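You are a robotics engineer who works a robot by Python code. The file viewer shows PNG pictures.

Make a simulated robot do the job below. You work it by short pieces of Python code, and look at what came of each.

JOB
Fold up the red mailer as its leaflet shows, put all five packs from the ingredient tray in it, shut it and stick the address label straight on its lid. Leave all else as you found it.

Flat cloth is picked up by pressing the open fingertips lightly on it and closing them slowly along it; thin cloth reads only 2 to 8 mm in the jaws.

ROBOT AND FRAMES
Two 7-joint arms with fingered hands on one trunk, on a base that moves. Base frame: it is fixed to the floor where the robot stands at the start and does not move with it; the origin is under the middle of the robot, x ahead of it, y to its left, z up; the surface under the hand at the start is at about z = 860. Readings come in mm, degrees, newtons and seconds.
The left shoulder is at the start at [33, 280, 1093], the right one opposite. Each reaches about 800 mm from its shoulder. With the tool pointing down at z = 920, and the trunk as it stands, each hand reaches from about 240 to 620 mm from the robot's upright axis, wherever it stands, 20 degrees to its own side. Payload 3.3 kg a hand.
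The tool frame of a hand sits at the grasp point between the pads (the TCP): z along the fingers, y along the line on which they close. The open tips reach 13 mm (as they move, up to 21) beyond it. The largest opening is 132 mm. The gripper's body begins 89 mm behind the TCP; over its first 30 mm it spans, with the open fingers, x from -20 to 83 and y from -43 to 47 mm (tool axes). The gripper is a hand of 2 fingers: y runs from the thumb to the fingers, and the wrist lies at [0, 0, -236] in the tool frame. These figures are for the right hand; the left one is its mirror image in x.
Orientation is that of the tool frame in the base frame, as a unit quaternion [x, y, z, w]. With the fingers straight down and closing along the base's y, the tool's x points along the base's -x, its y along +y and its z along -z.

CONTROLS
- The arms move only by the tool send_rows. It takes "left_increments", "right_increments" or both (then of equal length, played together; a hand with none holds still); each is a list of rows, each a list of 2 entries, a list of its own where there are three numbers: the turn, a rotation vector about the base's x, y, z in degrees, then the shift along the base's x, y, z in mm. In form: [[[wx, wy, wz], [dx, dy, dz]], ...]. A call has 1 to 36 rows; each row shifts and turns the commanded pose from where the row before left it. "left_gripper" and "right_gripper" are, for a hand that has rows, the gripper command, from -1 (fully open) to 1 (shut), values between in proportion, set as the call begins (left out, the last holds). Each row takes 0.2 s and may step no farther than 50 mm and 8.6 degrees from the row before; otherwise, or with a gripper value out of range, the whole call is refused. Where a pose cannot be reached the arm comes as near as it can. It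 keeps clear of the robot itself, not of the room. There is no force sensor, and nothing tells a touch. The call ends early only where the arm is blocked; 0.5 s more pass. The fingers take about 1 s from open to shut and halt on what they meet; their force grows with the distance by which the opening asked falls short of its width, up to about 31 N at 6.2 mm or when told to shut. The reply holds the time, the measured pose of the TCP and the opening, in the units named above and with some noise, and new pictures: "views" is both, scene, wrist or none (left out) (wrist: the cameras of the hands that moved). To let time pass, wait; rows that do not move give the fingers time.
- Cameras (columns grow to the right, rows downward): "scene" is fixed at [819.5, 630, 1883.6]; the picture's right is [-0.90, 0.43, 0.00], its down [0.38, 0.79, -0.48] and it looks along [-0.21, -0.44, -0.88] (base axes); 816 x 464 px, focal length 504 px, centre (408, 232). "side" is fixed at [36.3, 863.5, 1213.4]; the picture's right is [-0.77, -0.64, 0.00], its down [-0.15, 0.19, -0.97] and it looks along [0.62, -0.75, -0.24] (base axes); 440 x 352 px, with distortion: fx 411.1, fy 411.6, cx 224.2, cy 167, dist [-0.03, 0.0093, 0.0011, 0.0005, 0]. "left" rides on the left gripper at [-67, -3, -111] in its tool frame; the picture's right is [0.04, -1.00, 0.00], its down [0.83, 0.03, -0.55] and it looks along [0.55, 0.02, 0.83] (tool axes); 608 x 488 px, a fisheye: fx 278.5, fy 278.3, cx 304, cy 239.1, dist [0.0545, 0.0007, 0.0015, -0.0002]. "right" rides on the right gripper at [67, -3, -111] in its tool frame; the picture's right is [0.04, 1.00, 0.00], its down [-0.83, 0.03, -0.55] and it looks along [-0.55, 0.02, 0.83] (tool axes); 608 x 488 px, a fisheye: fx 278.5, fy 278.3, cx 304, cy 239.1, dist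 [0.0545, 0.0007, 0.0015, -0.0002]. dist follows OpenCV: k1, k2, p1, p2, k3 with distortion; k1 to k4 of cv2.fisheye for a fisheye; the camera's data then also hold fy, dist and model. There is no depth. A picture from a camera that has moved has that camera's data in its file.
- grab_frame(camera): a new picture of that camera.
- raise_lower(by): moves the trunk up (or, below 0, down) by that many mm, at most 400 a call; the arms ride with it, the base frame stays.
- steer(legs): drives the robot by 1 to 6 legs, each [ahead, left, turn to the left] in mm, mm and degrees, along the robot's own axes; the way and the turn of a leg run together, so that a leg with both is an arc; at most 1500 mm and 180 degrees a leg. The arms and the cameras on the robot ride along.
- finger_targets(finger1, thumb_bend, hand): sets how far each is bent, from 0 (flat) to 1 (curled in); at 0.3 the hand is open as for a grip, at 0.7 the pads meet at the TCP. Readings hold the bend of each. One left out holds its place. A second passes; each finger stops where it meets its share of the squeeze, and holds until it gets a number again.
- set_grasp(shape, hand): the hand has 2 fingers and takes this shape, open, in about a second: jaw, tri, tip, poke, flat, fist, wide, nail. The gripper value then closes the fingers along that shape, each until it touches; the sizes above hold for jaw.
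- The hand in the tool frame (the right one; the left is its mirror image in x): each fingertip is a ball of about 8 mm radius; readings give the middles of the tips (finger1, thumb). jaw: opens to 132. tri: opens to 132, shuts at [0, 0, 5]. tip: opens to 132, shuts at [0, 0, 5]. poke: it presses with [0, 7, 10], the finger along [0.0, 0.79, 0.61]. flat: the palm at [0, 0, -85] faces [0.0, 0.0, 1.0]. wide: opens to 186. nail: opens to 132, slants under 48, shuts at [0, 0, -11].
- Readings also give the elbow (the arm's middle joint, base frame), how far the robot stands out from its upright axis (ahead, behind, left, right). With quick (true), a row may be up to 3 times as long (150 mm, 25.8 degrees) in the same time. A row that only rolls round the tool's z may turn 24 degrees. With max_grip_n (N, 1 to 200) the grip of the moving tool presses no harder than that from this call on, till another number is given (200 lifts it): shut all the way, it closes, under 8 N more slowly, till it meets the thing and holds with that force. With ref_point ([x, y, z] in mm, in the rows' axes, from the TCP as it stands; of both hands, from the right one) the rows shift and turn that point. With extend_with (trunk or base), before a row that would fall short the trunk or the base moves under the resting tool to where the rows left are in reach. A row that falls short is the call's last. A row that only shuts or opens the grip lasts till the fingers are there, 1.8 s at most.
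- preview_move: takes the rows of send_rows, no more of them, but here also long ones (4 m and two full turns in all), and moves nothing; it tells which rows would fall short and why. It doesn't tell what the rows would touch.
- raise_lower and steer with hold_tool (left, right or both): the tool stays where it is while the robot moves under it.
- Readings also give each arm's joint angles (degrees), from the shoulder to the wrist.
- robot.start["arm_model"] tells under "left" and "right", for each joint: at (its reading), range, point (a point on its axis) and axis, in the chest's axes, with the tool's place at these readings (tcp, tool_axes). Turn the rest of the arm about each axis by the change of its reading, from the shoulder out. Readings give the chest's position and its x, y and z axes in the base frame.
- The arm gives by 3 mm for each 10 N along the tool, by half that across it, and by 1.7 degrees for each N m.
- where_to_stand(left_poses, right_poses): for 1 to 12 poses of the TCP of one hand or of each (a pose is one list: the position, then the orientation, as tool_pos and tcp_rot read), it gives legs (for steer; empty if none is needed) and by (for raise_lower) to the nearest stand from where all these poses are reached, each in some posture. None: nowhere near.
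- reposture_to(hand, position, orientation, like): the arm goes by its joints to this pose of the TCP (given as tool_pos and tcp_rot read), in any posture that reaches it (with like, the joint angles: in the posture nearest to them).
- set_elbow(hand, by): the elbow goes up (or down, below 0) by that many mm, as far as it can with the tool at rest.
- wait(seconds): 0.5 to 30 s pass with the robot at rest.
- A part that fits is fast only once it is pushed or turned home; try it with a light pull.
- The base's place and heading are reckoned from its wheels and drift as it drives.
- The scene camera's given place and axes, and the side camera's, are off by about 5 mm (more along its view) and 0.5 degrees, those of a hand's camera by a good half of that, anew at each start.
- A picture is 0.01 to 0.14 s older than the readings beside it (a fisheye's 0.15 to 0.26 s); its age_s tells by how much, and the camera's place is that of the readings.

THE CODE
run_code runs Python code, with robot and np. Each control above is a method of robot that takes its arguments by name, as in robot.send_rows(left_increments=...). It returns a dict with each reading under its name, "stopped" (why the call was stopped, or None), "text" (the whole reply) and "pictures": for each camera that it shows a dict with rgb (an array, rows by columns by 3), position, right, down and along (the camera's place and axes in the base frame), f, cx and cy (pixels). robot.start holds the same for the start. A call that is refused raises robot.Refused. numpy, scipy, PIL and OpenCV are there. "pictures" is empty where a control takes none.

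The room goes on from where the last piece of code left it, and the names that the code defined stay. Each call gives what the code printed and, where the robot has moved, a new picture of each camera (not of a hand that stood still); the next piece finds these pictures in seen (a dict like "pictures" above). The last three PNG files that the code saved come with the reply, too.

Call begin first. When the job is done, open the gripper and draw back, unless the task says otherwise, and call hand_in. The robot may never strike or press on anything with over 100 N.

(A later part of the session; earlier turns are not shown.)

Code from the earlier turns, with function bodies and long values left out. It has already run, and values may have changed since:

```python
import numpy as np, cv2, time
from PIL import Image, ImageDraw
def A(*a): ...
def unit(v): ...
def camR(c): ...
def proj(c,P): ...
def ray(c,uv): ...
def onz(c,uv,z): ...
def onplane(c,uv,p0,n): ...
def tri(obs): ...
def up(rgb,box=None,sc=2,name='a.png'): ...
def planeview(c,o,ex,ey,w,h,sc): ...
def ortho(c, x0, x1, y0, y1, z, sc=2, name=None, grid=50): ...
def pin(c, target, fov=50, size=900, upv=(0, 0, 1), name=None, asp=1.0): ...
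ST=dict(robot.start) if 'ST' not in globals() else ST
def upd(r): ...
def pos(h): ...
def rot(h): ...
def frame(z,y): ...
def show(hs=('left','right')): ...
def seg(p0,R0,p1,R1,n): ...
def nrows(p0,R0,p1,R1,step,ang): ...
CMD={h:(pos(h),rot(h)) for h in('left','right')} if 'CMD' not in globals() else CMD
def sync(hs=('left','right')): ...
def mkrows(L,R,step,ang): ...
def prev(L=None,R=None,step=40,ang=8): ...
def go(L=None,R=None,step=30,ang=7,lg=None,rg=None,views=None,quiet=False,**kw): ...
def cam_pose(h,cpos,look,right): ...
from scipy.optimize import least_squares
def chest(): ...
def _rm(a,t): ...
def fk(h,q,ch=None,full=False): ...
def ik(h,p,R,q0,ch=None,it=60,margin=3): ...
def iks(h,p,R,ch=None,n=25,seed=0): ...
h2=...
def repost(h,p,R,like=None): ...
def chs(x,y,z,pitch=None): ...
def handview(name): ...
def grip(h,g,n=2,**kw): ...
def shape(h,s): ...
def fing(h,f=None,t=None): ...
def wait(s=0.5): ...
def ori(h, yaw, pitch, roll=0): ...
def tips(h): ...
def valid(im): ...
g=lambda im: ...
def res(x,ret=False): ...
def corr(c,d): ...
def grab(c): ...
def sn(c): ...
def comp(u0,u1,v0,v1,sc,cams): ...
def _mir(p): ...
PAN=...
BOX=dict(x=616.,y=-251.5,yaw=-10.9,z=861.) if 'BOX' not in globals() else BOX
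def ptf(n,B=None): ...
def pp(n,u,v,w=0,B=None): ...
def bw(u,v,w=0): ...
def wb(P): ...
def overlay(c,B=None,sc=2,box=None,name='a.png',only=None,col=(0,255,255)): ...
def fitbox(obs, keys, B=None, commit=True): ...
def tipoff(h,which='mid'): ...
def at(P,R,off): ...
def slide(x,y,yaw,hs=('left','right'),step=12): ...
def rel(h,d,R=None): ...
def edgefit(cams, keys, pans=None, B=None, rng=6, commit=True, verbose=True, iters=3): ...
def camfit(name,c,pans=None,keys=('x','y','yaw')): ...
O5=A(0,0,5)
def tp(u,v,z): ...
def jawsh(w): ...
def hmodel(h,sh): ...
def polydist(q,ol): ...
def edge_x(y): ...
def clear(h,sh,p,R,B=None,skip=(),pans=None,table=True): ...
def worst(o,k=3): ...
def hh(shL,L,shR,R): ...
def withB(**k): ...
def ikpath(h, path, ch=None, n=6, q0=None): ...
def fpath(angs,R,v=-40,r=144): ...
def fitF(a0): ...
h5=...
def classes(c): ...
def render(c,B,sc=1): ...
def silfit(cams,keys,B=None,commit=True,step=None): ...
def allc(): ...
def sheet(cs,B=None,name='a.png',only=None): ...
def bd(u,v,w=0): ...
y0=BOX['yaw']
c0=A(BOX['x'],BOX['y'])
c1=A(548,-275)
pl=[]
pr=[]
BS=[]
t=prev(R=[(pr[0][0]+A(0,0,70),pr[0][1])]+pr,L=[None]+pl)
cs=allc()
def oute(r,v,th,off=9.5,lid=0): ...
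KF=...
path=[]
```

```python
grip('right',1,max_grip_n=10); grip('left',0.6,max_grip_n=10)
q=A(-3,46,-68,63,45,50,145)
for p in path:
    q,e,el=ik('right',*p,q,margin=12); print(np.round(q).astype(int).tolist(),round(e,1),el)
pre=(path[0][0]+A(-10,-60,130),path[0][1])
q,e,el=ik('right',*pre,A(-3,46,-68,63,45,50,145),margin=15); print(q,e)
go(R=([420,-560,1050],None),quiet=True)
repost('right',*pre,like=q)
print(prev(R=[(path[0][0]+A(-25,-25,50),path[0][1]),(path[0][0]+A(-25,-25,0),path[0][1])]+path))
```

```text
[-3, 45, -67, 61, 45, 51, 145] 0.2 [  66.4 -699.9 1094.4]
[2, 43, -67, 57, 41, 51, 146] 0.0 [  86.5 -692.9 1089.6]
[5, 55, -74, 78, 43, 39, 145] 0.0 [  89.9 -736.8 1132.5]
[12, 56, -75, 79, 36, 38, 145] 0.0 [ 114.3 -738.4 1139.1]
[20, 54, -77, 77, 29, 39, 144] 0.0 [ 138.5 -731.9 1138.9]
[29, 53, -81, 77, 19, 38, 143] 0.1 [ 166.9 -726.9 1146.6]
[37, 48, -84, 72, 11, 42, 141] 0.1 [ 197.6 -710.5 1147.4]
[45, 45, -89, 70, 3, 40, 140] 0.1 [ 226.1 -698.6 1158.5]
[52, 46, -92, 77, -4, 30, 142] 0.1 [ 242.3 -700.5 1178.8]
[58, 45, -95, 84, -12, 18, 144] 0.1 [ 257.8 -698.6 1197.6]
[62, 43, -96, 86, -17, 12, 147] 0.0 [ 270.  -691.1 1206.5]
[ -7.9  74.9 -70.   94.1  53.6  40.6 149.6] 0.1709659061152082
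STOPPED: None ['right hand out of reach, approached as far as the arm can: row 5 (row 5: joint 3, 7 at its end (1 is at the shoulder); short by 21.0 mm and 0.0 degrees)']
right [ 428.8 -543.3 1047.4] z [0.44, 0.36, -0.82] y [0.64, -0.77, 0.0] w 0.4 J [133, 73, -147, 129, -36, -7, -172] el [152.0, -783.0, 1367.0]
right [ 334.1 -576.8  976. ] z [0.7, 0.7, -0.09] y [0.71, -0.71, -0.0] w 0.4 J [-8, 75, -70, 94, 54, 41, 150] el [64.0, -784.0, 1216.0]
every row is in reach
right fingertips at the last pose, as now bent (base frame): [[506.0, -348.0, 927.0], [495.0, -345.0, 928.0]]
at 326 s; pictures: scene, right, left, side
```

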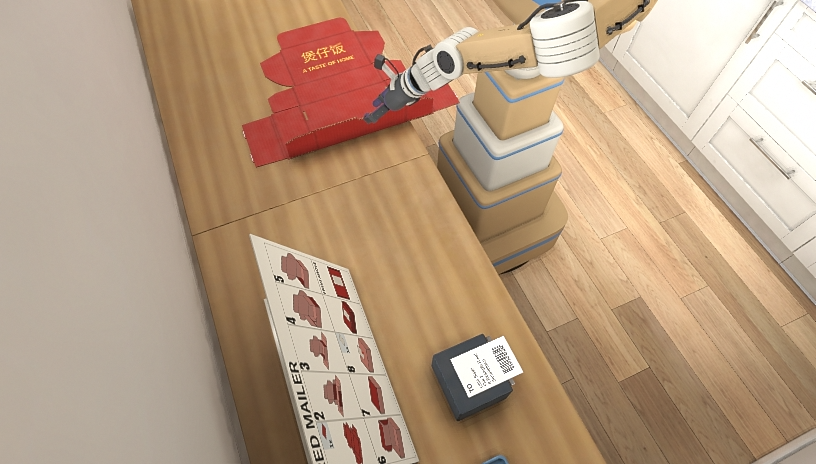

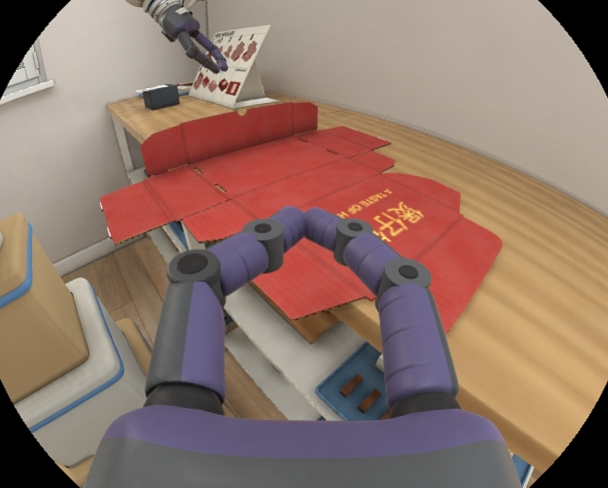

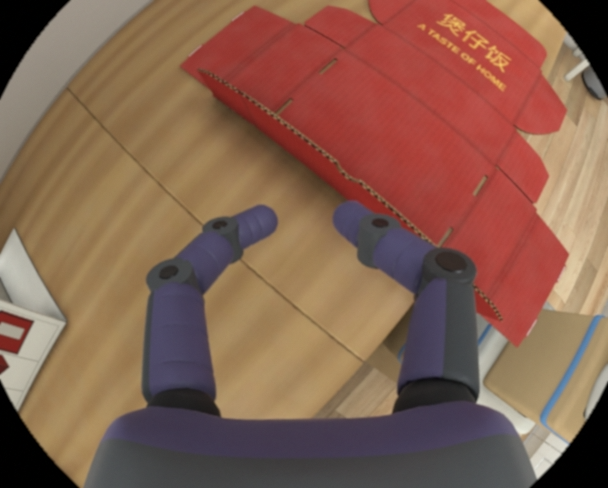

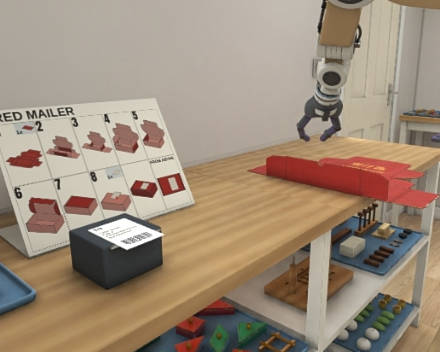

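```python
grip('left',1,max_grip_n=10)
HL=at(tp(10,-40,868.5),ori('left',-52,56,0),O5)
go(L=[(HL[0]+A(0,0,120),HL[1]),(HL[0]+A(0,0,15),HL[1])],R=[(path[0][0]+A(-25,-25,50),path[0][1]),(path[0][0]+A(-25,-25,0),path[0][1])],quiet=True,step=20)
go(L=HL,R=path[0],step=8,quiet=True)
go(R=at(oute(165,-155,0)[0]+A(0,0,-6),path[0][1],O5),step=8,quiet=True)
go(R=path[2:6],step=8,quiet=True); wait()
cs=allc(); B=silfit(cs[:2],['B','lid','T'],B=withB(B=38,lid=8),commit=False); sheet(cs,B)
```

```text
left err [ 1.1 -1.7  4.3] ang 0.3
{'B': 38, 'lid': 9.5, 'T': 24} cost 3713
at 339 s; pictures: scene, right, left, side, a.png
```

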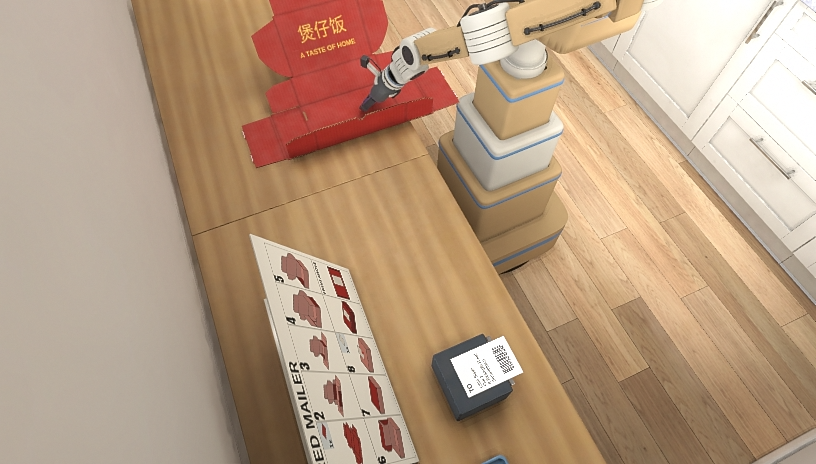

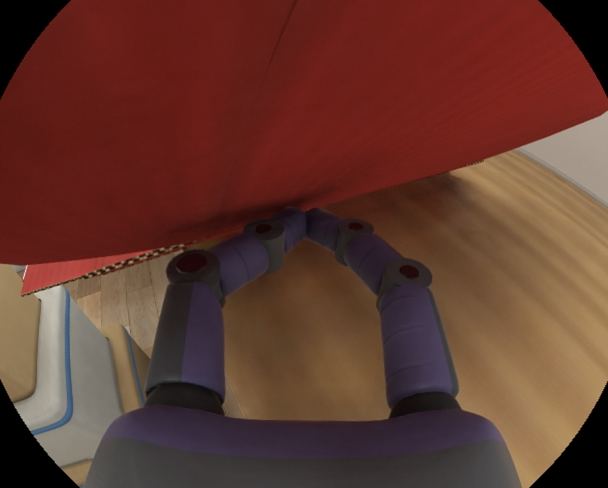

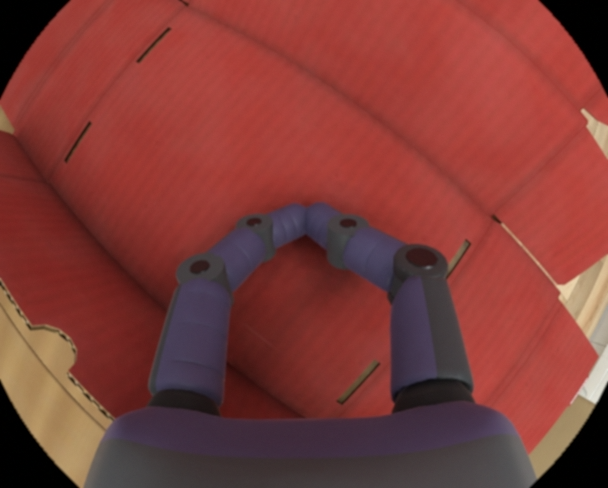

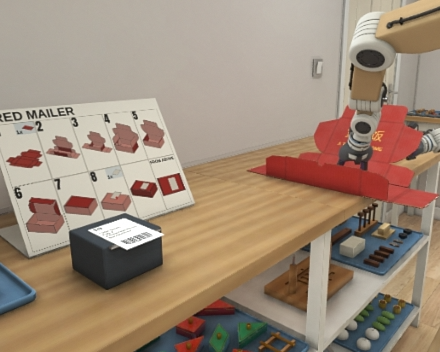

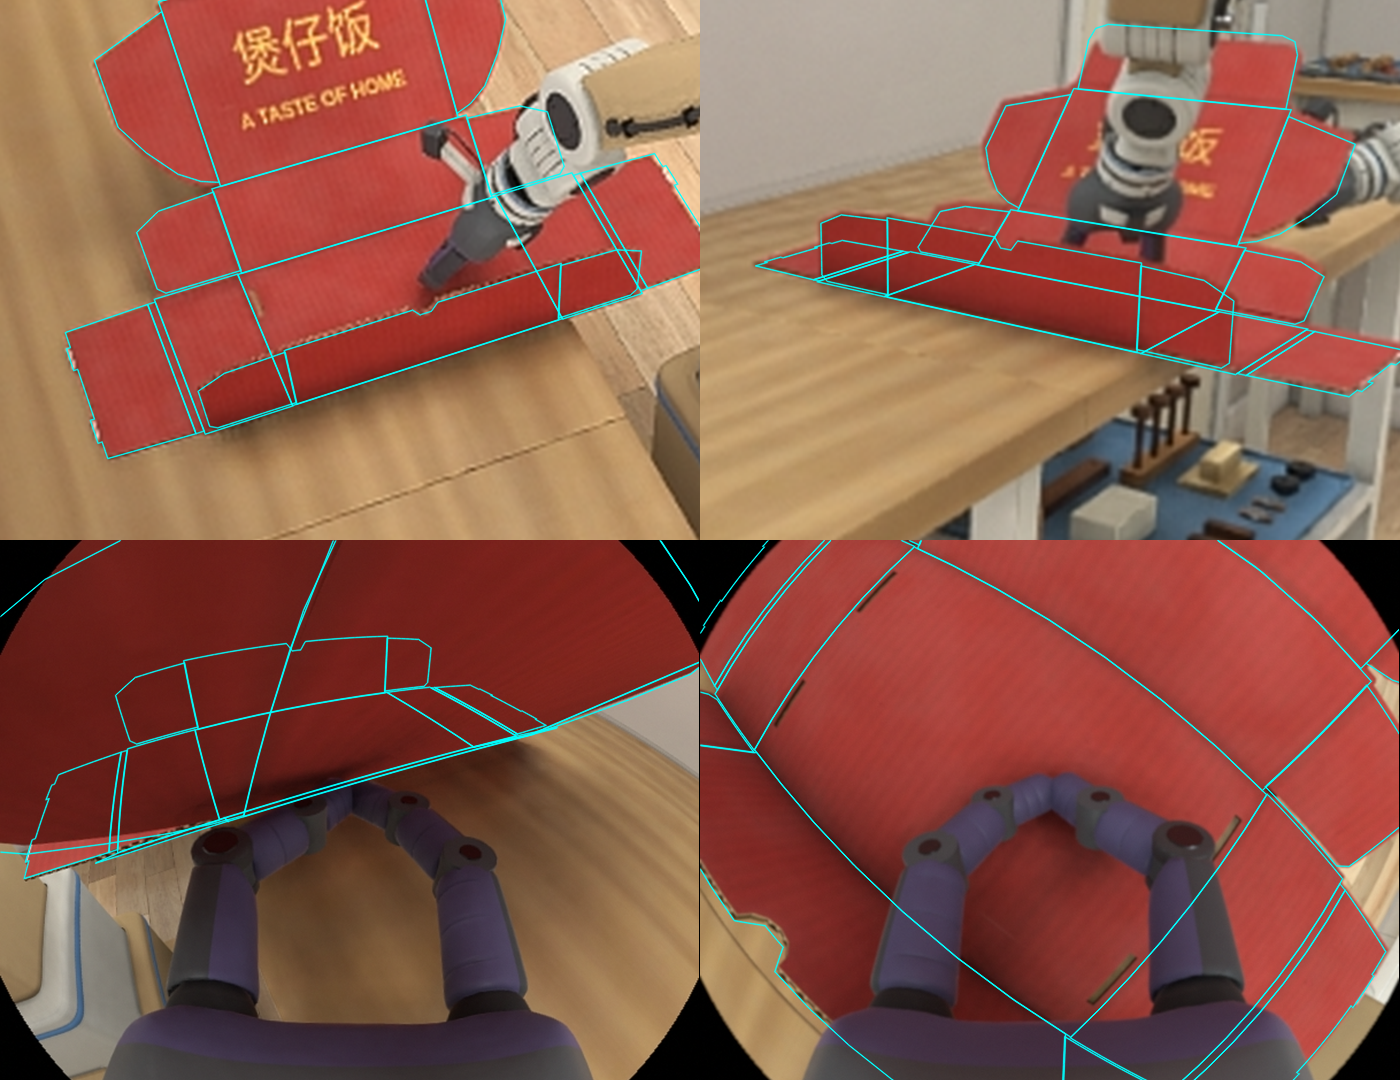

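```python
go(R=path[6:10],step=7,quiet=True); wait()
cs=allc(); B=silfit(cs[:2],['x','y','yaw','B','lid','T'],B=withB(B=95,lid=0,T=0),commit=False,step=(6,3,1.5)); sheet(cs,B); print(pos('right')-CMD['right'][0])
```

```text
{'x': 546.9, 'y': -278.5, 'yaw': -92.2, 'B': 101, 'lid': 0, 'T': -6.0} cost 3995
[ 1.2 -0.5  0.2]
at 343 s; pictures: scene, right, side, a.png
```

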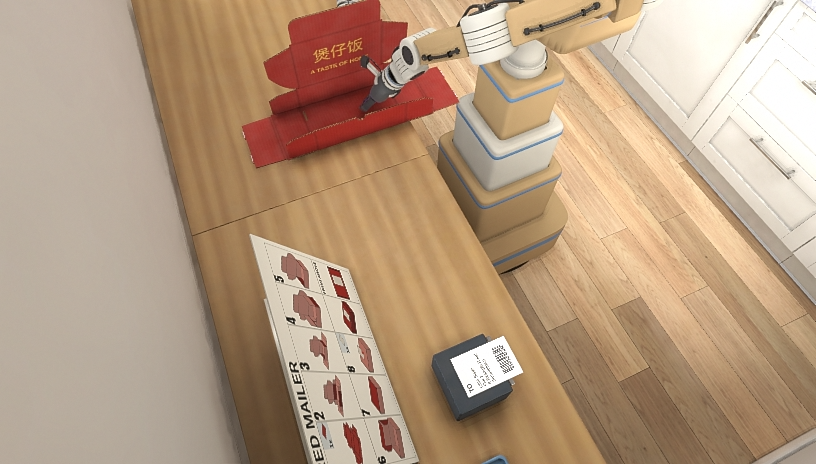

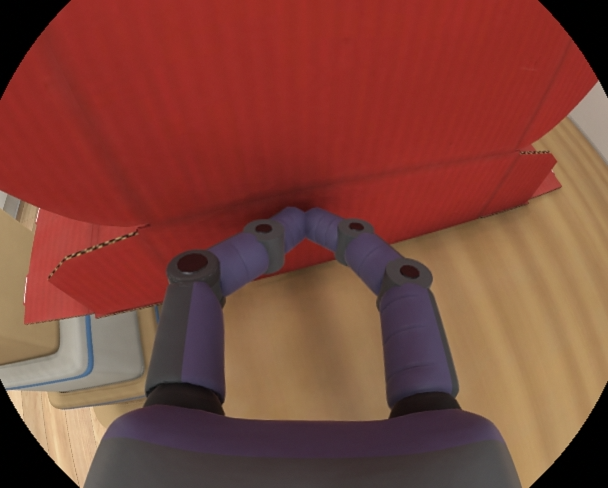

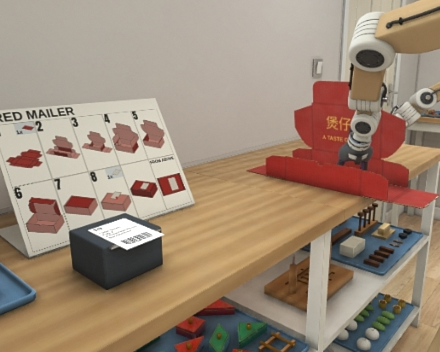

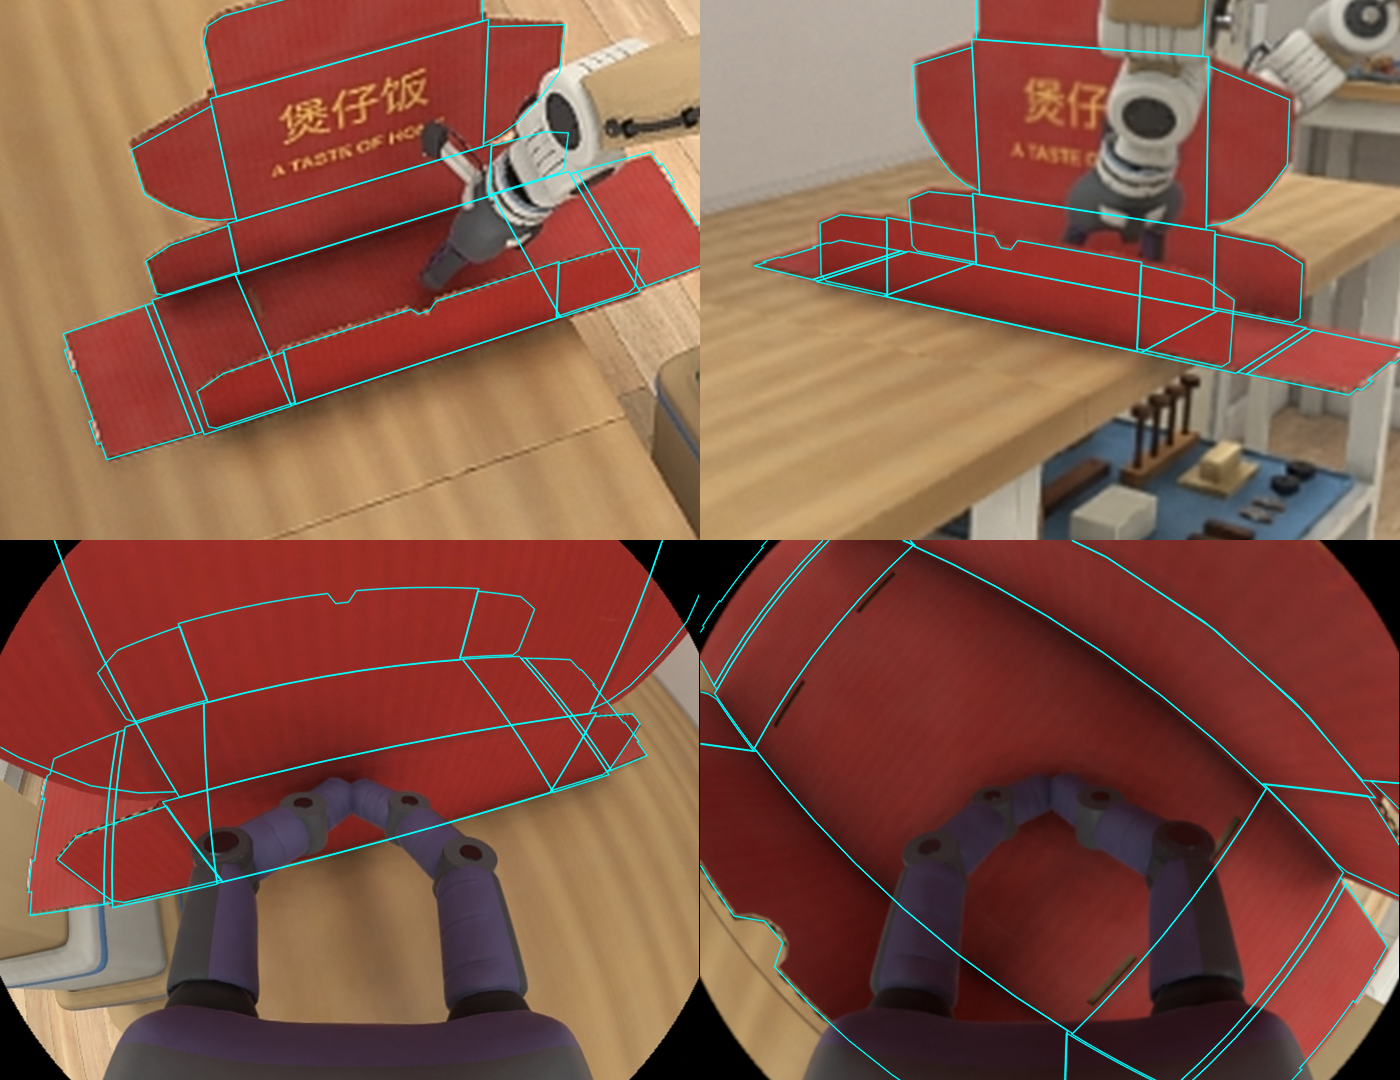

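```python
BOX.update(x=546,y=-277.5,yaw=-92.5)
go(R=[path[8],path[7],at(oute(66,-50,55)[0],path[7][1],O5)],step=8,quiet=True); wait()
cs=allc(); silfit(cs[:2],['B','lid','T'],B=withB(B=62,lid=0,T=0),step=(6,3,1.5))
SL_=at(bw(-93,-35,13),ori('left',-62,45,0),O5)
print(worst(clear('left','shut',*SL_,withB(B=135,lid=5))))
up1=(CMD['left'][0]+A(0,0,100),CMD['left'][1]); up2=(SL_[0]+A(0,25,100),SL_[1]); dn=(SL_[0]+A(0,15,0),SL_[1])
print(worst(clear('left','shut',*up1)),worst(clear('left','shut',*up2)))
print(prev(L=[up1,up2,dn,SL_]))
p2=[at(oute(64,-35,th,off=12)[0],ori('right',72,pt,0),O5) for th,pt in((65,15),(80,22),(95,30),(108,36),(118,40),(127,44))]
print(worst(clear('right','shut',*p2[-1],withB(B=127,lid=0))),prev(R=p2))
```

```text
{'B': 62, 'lid': -4.5, 'T': -1.5} cost 3862
[(-0.1, 'F', 'ttip'), (6.4, 'table', 'ftip'), (7.0, 'T', 'cam')]
[(73.2, 'F', 'f2'), (99.1, 'base', 'ftip'), (100.4, 'B', 'ttip')] [(38.7, 'F', 'ttip'), (77.1, 'FR', 't1'), (106.4, 'table', 'ftip')]
every row is in reach
left fingertips at the last pose, as now bent (base frame): [[519.0, -181.0, 874.0], [509.0, -186.0, 874.0]]
[(2.2, 'B', 'ttip'), (7.0, 'lid', 'ttip'), (45.2, 'WR', 't1')] every row is in reach
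right fingertips at the last pose, as now bent (base frame): [[513.0, -328.0, 920.0], [502.0, -325.0, 920.0]]
at 346 s; pictures: scene, right, side
```

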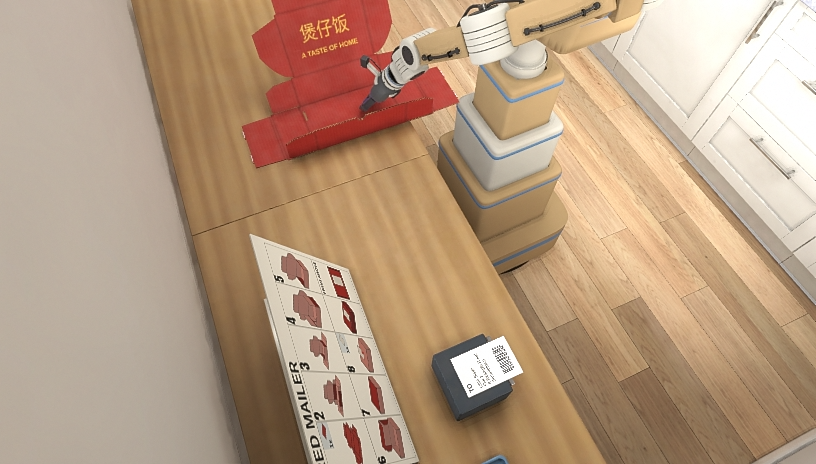

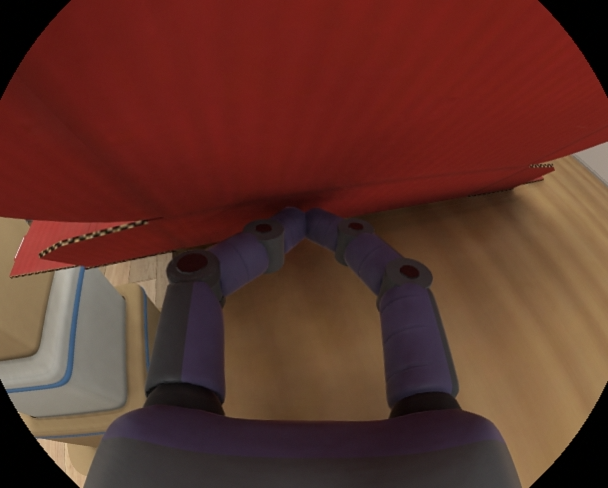

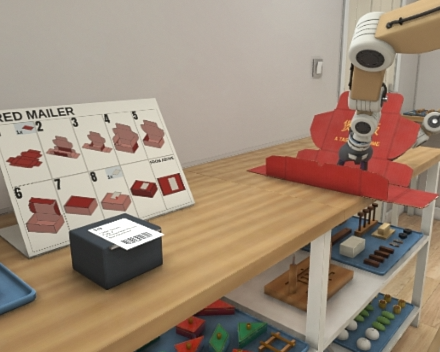

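```python
SL_=at(bw(-95,-35,13),ori('left',-62,42,0),O5); up2=(SL_[0]+A(0,25,100),SL_[1]); dn=(SL_[0]+A(0,15,0),SL_[1])
go(L=[up1,up2,dn],step=20,quiet=True); go(L=SL_,step=6,quiet=True)
go(R=p2[:5],step=6,quiet=True); wait()
cs=allc(); B=silfit(cs[:2],['x','y','yaw','B','lid','T'],B=withB(B=118,lid=2,T=0),commit=False,step=(6,3,1.5)); sheet(cs,B)
```

```text
STOPPED: None ['left hand out of reach, approached as far as the arm can: row 15 (row 15: joint 3, 7 at its end (1 is at the shoulder); short by 17.0 mm and 1.0 degrees)']
left [ 514.6 -158.3  943.4] z [0.34, -0.66, -0.67] y [0.88, 0.47, -0.01] w 0.0 J [94, 22, -146, 93, 12, -5, -174] el [342.0, 145.0, 1315.0]
STOPPED: None ['left hand out of reach, approached as far as the arm can: row 12 (row 12: joint 3, 7 at its end (1 is at the shoulder); short by 6.0 mm and 1.0 degrees)']
left [ 515.1 -178.8  883.8] z [0.34, -0.65, -0.68] y [0.88, 0.47, -0.01] w 0.0 J [84, 15, -146, 81, 15, -4, -173] el [344.0, 112.0, 1261.0]
{'x': 553.5, 'y': -271.5, 'yaw': -88.5, 'B': 118, 'lid': -4, 'T': 4.5} cost 4483
at 355 s; pictures: scene, right, left, side, a.png
```

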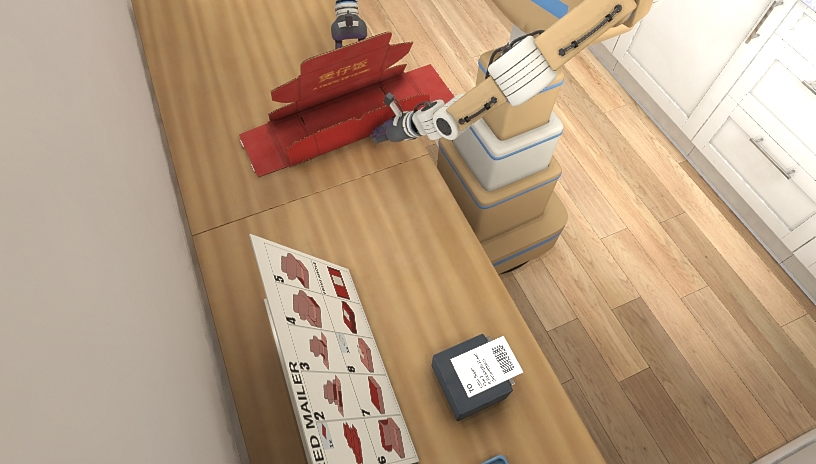

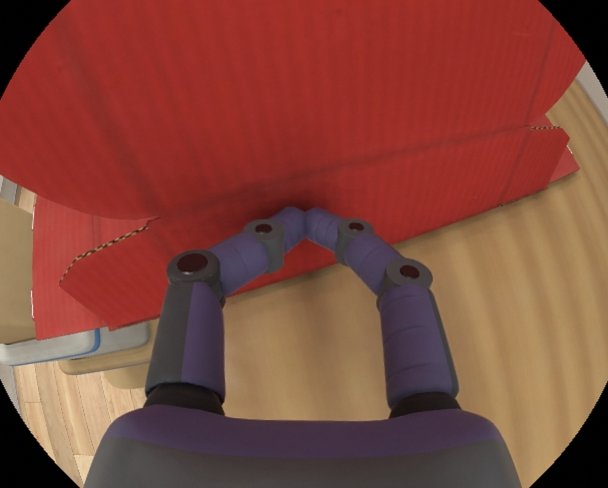

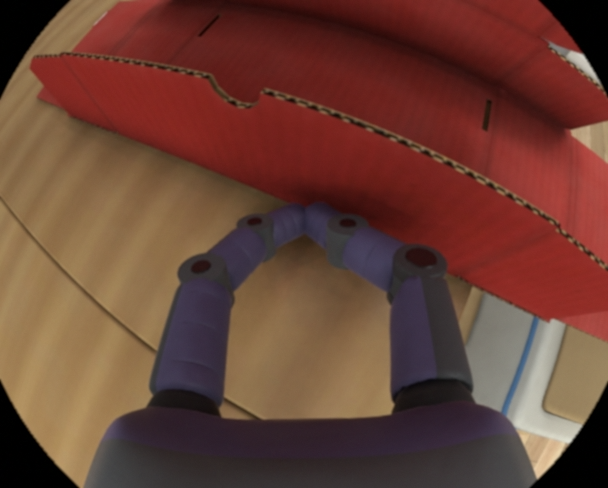

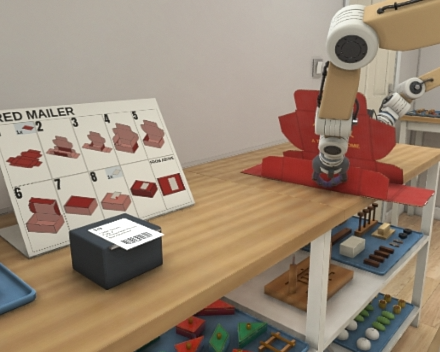

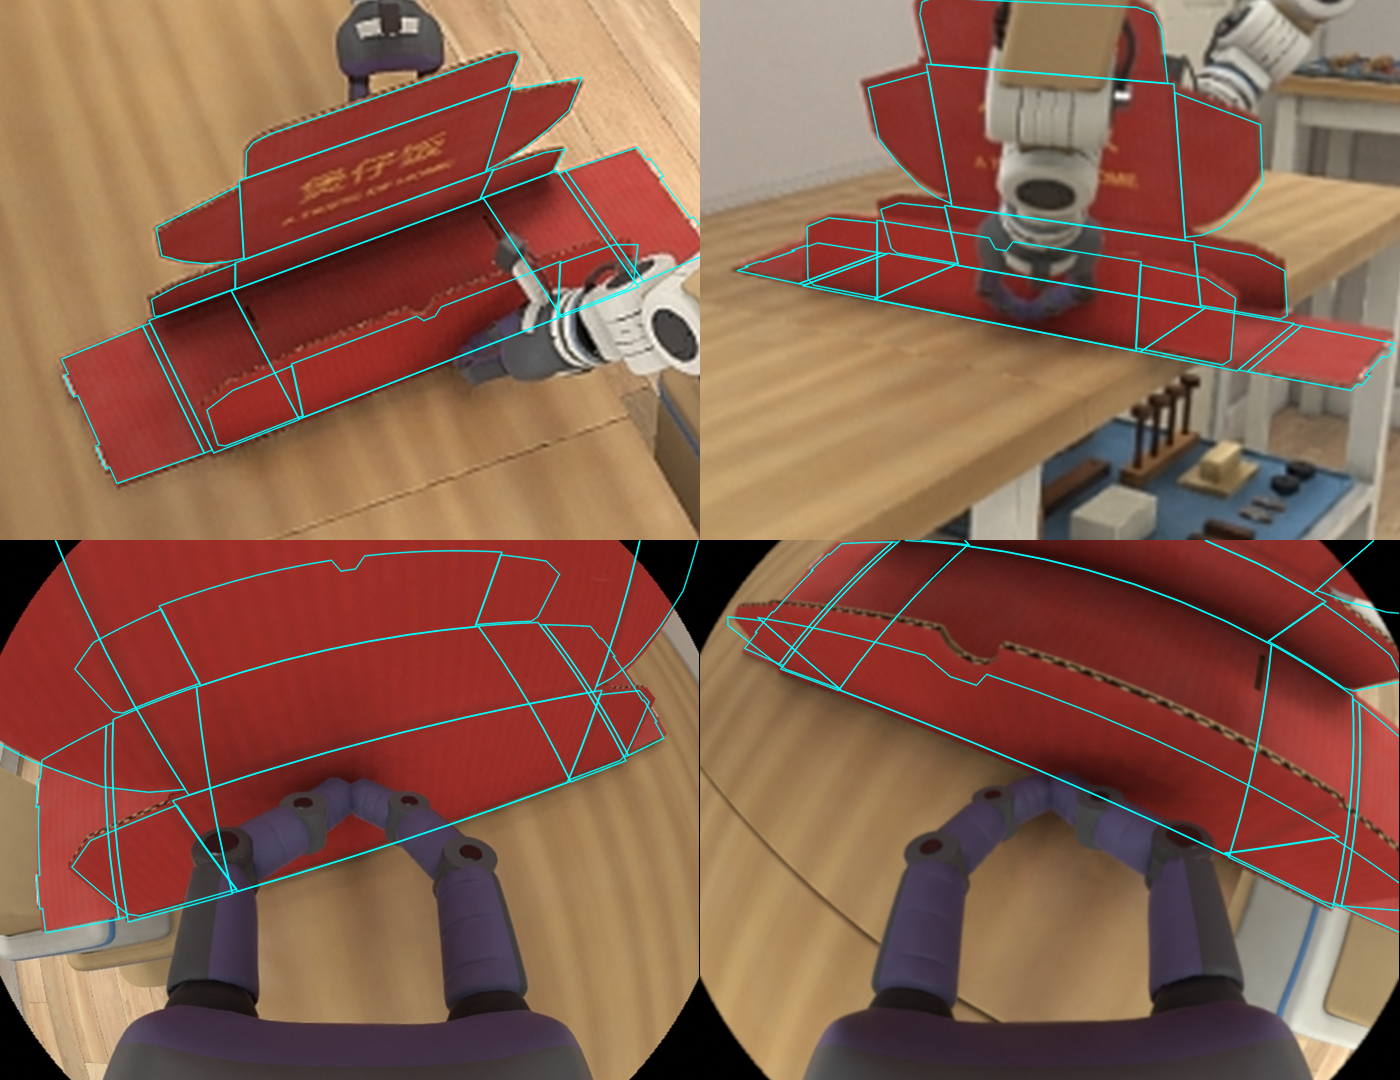

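```python
h2=h2.replace("sync(rows.keys()); show(rows.keys()); return r","sync(rows.keys()); show(rows.keys()); raise RuntimeError('fell short')")
open('h2.py','w').write(h2); exec(h2)
BOX.update(x=553.5,y=-271.5,yaw=-88.5)
vv=wb(tips('right').mean(0))[1]; print(vv)
go(R=[at(oute(64,vv,th,off=12)[0],ori('right',74,pt,0),O5) for th,pt in((123,42),(130,44))],step=5,quiet=True); wait()
cs=allc(); B=edgefit(cs,['x','y','yaw','B','lid','F'],B=withB(B=128,lid=2,T=0,F=98),commit=False,rng=6)
go(R=[at(oute(64,vv,th,off=12)[0],ori('right',74,pt,0),O5) for th,pt in((118,40),(105,36),(92,30),(75,25))],step=6,quiet=True)
go(R=rel('right',[-10,-60,20]),L=rel('left',[-10,50,30]),step=12,quiet=True); wait(1)
cs=allc(); BOX.update(B); BOX.update(B=90,F=87,lid=0,T=0); silfit(cs[:2],['x','y','yaw','B','lid'],step=(6,3,1.5)); edgefit(cs,['x','y','yaw','B','lid','F','T'],rng=5); sheet(cs)
```

```text
-46.06925256290058
{'x': 559.2, 'y': -269.1, 'yaw': -88.3, 'B': 124.5, 'lid': 7.4, 'F': 98.3} n 577 med 1.47
STOPPED: None ['left hand out of reach, approached as far as the arm can: row 2 (row 2: joint 3, 7 at its end (1 is at the shoulder); short by 11.0 mm and 1.0 degrees)']
left [ 514.9 -170.6  889.4] z [0.35, -0.65, -0.68] y [0.88, 0.48, -0.01] w 0.0 J [85, 16, -146, 82, 15, -5, -173] el [346.0, 118.0, 1268.0]
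right [ 506.  -405.2  928.8] z [0.25, 0.87, -0.42] y [0.96, -0.28, -0.0] w 0.4 J [56, 47, -92, 73, -12, 36, 138] el [249.0, -703.0, 1194.0]
Traceback (most recent call last):
  File "code53", line 8, in <module>
    go(R=rel('right',[-10,-60,20]),L=rel('left',[-10,50,30]),step=12,quiet=True); wait(1)
    ~~^^^^^^^^^^^^^^^^^^^^^^^^^^^^^^^^^^^^^^^^^^^^^^^^^^^^^^^^^^^^^^^^^^^^^^^^^^
RuntimeError: fell short
at 361 s; pictures: scene, right, left, side
```

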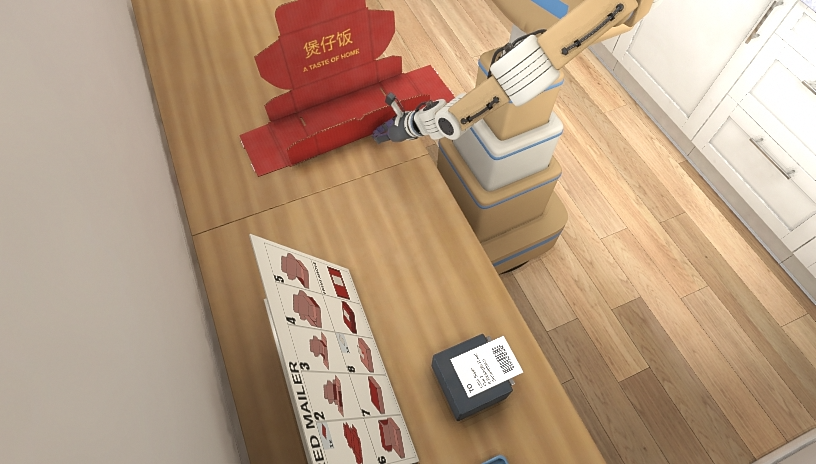

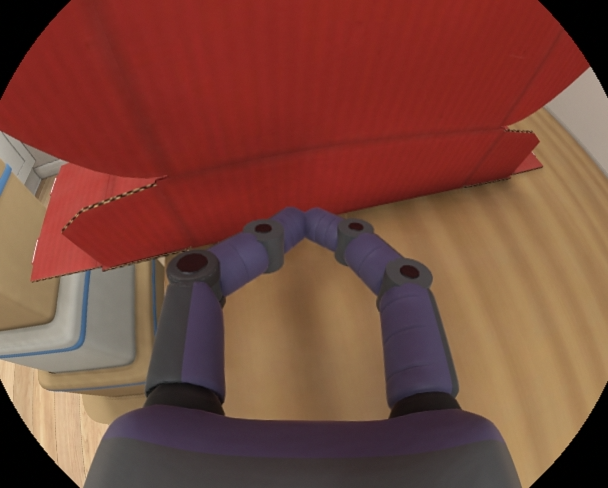

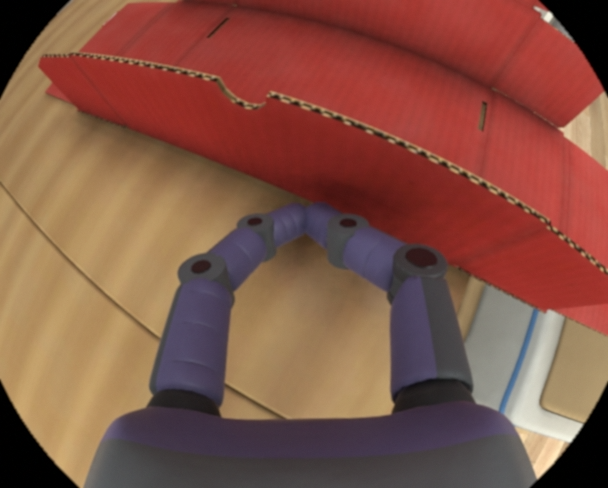

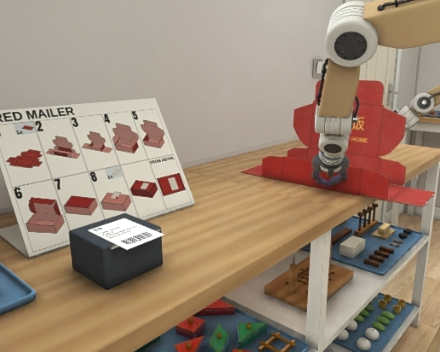

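```python
go(L=(CMD['left'][0]+A(-5,45,30),ori('left',-45,42,0)),R=rel('right',[-10,-50,20]),step=12,quiet=True); wait(1)
cs=allc(); BOX.update(B=88,F=90,lid=0,T=0,x=556,y=-270); silfit(cs[:2],['x','y','yaw','B','lid'],step=(6,3,1.5)); edgefit(cs,['x','y','yaw','B','lid','F','T'],rng=5); sheet(cs)
```

```text
{'x': 560.5, 'y': -261, 'yaw': -88.5, 'B': 88, 'lid': 0} cost 5007
{'x': 558.2, 'y': -268.9, 'yaw': -87.0, 'B': 93.2, 'lid': -7.2, 'F': 85.5, 'T': 3.1} n 476 med 1.34
at 363 s; pictures: scene, right, left, side, a.png
```

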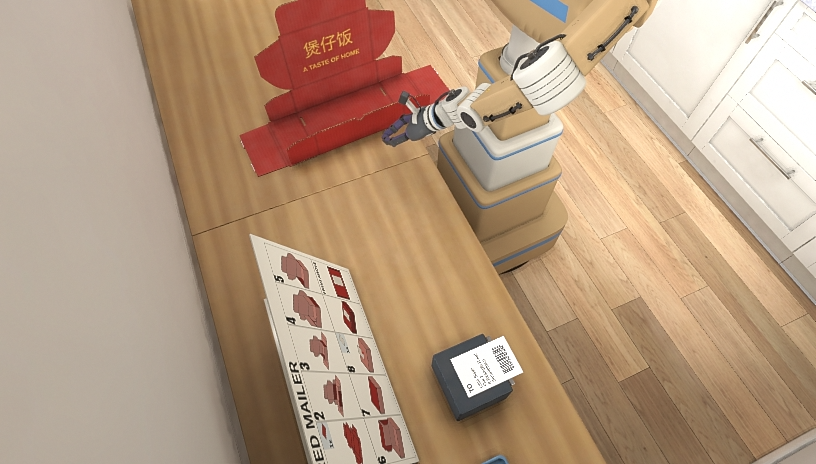

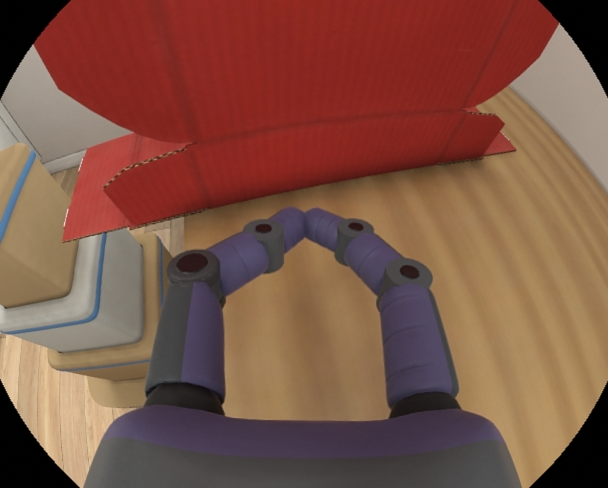

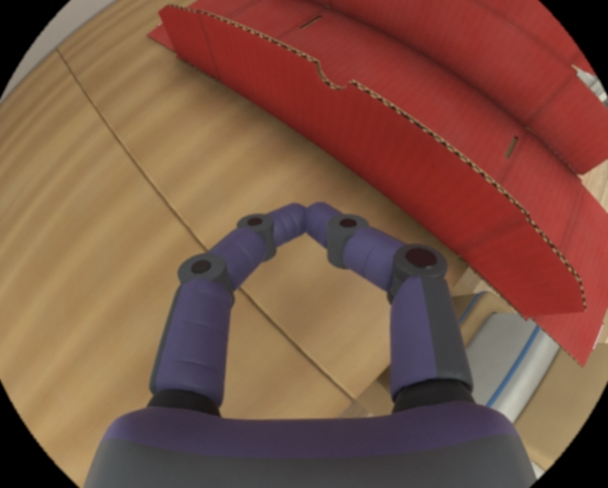

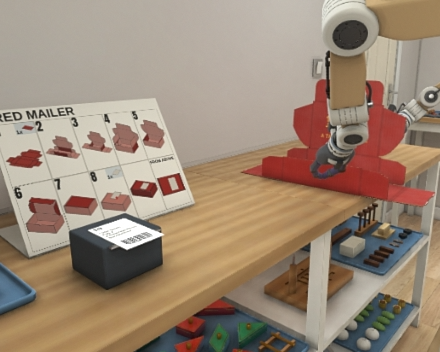

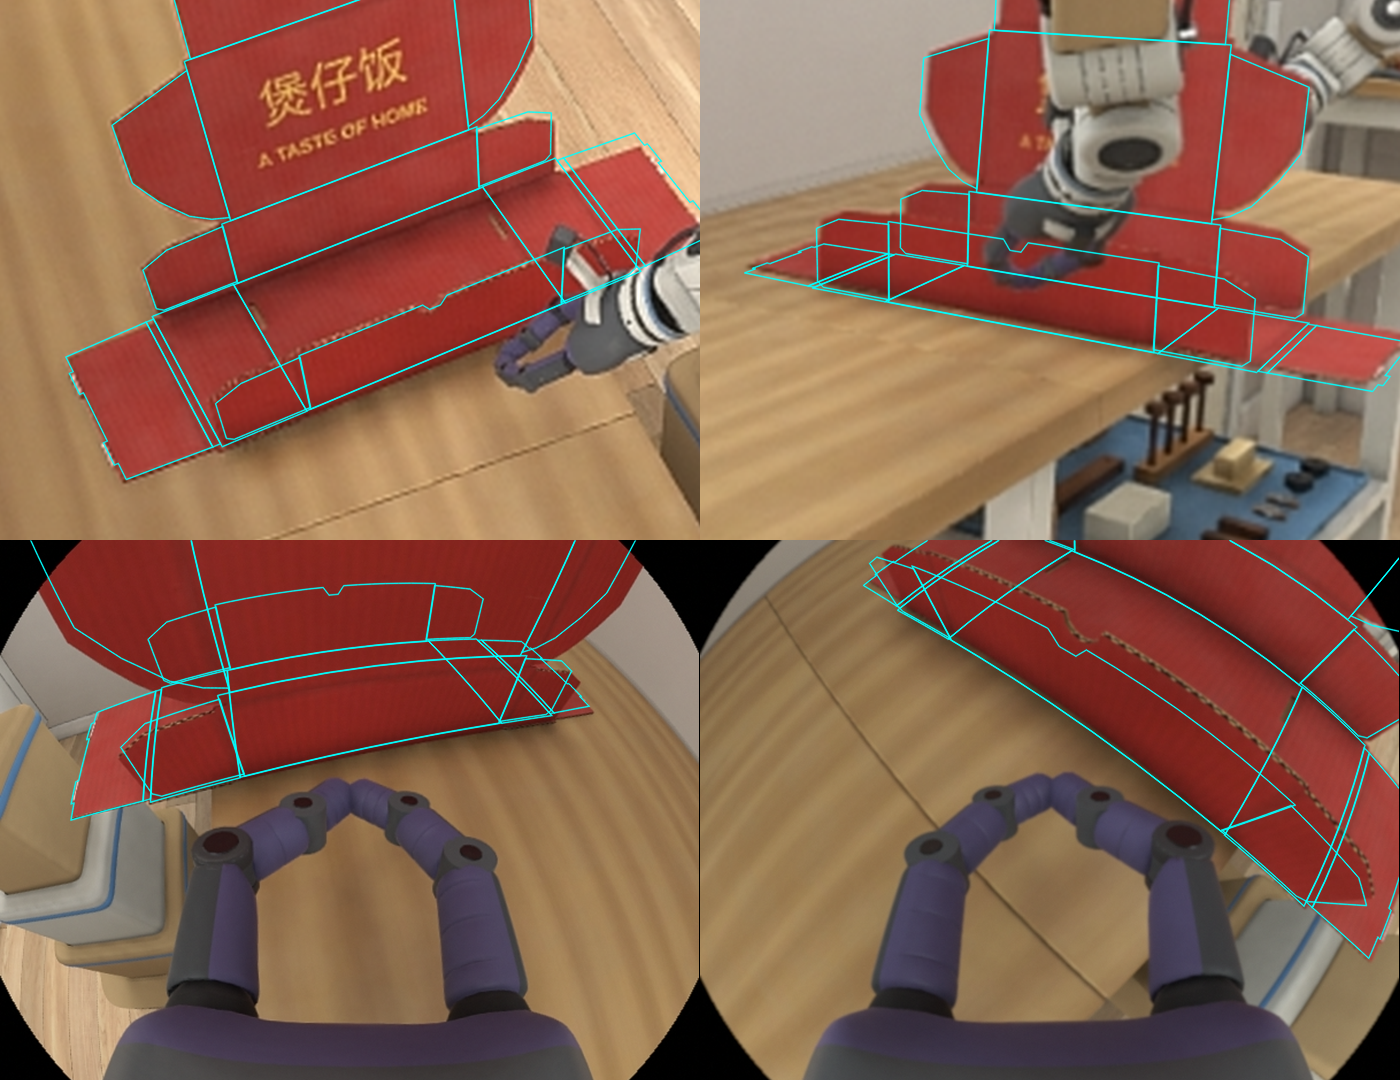

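```python
h5+=r'''
_shared={'base':[0,1,2,3],'F':[0,6,7],'B':[0,1,2,3],'lid':[0,1,2,3],'T':[7],'OL':[1,3],'OR':[1,3],'SL':[0,1,2,3],'SR':[0,1,2,3],'IL':[11,2,3,4,6,7,8],'IR':[11,2,3,4,6,7,8],'WL':[6],'WR':[6],'FL':[5],'FR':[5],'BL':[5],'BR':[5]}
def _samples(ds=7):
    S={}
    for n,(par,hp,ax,ol) in PAN.items():
        L_=[]
        for i in range(len(ol)):
            a,b=A(*ol[i]),A(*ol[(i+1)%len(ol)]); L=np.linalg.norm(b-a)
            for t in np.arange(min(3,L/2),L,ds): L_.append([*(a+(b-a)*t/L),0,float(i not in _shared[n])])
        S[n]=np.array(L_)
    return S
_S=_samples()
def alltf(B):
    T={}
    for n,(par,hp,ax,_) in PAN.items():
        if par is None: T[n]=ptf('base',B); continue
        R,t=T[par]; Ri=_rm(A(*ax,0),np.radians(B.get(n,0))); h=A(*hp,0); T[n]=(R@Ri,t+R@(h-Ri@h))
    return T
def _inside(q,ol):
    a=np.array(ol,float); b=np.roll(a,-1,0); d=b-a; x,y=q[:,0:1],q[:,1:2]
    return (((a[:,1]>y)!=(b[:,1]>y))&(x<d[:,0]*(y-a[:,1])/(d[:,1]+1e-12)+a[:,0])).sum(1)%2==1
def visible(c,P,T,gap=4):
    vis=np.ones(len(P),bool); o=c['position']; L=np.linalg.norm(P-o,axis=1)
    for n,(R,t) in T.items():
        a=(o-t)@R; b=(P-t)@R; s=a[2]/(a[2]-b[:,2]+1e-9); q=a+s[:,None]*(b-a)
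        vis&=~((s>0)&((1-s)*L>gap)&(np.abs(b[:,2])>0.5)&_inside(q,PAN[n][3]))
    return vis
def fit2(cams,keys,B=None,commit=True,starts=None,verbose=True):
    from scipy.ndimage import map_coordinates
    B=dict(B or BOX); D=[]
    for c in cams:
        im=c['rgb'].astype(np.float32); r=cv2.GaussianBlur((im[...,0]-im[...,1])/(im[...,0]+im[...,1]+10),(0,0),0.5)
        r2=cv2.resize(r,None,fx=2,fy=2,interpolation=cv2.INTER_LINEAR); m=(r2>0.27).astype(np.uint8)
        k=13 if c.get('model')=='fisheye' else 5; ker=cv2.getStructuringElement(cv2.MORPH_ELLIPSE,(k,k))
        thin=(cv2.morphologyEx(cv2.GaussianBlur(r2,(0,0),1.2),cv2.MORPH_BLACKHAT,ker)>0.06)&(cv2.morphologyEx(m,cv2.MORPH_CLOSE,ker)>0)
        mc=cv2.morphologyEx(m,cv2.MORPH_CLOSE,ker); e=(cv2.morphologyEx(mc,cv2.MORPH_GRADIENT,np.ones((2,2),np.uint8))>0)|thin
        rob=(cv2.GaussianBlur(im[...,0]-im[...,2],(0,0),1)<8).astype(np.uint8)
        rob=cv2.dilate(rob,np.ones((5,5),np.uint8))>0
        D.append((cv2.GaussianBlur(cv2.distanceTransform((~e).astype(np.uint8),cv2.DIST_L2,5),(0,0),1)/2,rob))
    names=list(PAN); free=np.concatenate([_S[n][:,3] for n in names])>0
    def pts(b):
        T=alltf(b); return np.concatenate([_S[n][:,:3]@T[n][0].T+T[n][1] for n in names]),T
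    def one(B):
        for fs in (4,2,1):
            P,T=pts(B); V=[]
            for c,(dt,rob) in zip(cams,D):
                uv=proj(c,P); H,W=rob.shape; ok=(uv[:,0]>3)&(uv[:,0]<W-3)&(uv[:,1]>3)&(uv[:,1]<H-3)&visible(c,P,T)
                ui=np.clip(uv.astype(int),0,[W-1,H-1]); ok&=~rob[ui[:,1],ui[:,0]]
                ins=cv2.erode(render(c,B).astype(np.uint8),np.ones((5,5),np.uint8))[ui[:,1],ui[:,0]]>0
                V.append(ok&(free|~ins))
            x0=np.array([B.get(k,0.) for k in keys],float)
            def f(x):
                b=dict(B); b.update(zip(keys,x)); P,_=pts(b); o=[]
                for c,(dt,rob),v in zip(cams,D,V):
                    uv=proj(c,P[v])*2-0.5; o.append(map_coordinates(dt,[uv[:,1],uv[:,0]],order=1,mode='nearest'))
                return np.concatenate(o+[(x-x0)*0.1])
            s=least_squares(f,x0,loss='cauchy',f_scale=fs,diff_step=None,x_scale=1.0,max_nfev=25,jac=lambda x:np.stack([(f(x+0.3*e)-f(x-0.3*e))/0.6 for e in np.eye(len(x))],1))
            B=dict(B); B.update(zip(keys,[round(float(v),1) for v in s.x]))
        return float(np.mean(np.minimum(np.abs(s.fun),3))),B
    res=[one({**B,**s}) for s in (starts or [{}])]; sc,B=min(res,key=lambda t:t[0])
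    if verbose: print({k:B[k] for k in keys},'score',[round(r[0],2) for r in res])
    if commit: BOX.update(B)
    return B
def overlay(c,B=None,sc=2,box=None,name='a.png',only=None,col=(0,255,255)):
    im=np.array(up(c['rgb'],None,sc,None)); T=alltf(B or BOX)
    for n in PAN:
        if only and n not in only: continue
        P=_S[n][:,:3]@T[n][0].T+T[n][1]; P=P[visible(c,P,T)]
        if len(P):
            for u,v in proj(c,P)*sc-0.5:
                if abs(u)<5000 and abs(v)<5000: cv2.circle(im,(int(round(u*16)),int(round(v*16))),14,col,-1,cv2.LINE_AA,4)
    if box: im=im[int(box[1]*sc):int(box[3]*sc),int(box[0]*sc):int(box[2]*sc)]
    if name: Image.fromarray(im).save(name)
    return im
'''
open('h5.py','w').write(h5); exec(h5)
t0=time.time(); fit2(cs,['x','y','yaw','B','lid','F','T'],B=withB(B=88,lid=0,T=0),starts=[{'F':97},{'F':90,'y':-265}]); print(time.time()-t0); sheet(cs)
```

```text
{'x': 558.7, 'y': -272.3, 'yaw': -87.9, 'B': 83.5, 'lid': 4.3, 'F': 93.0, 'T': 9.8} score [1.73, 1.73]
2.823606491088867
at 363 s; pictures: a.png
```

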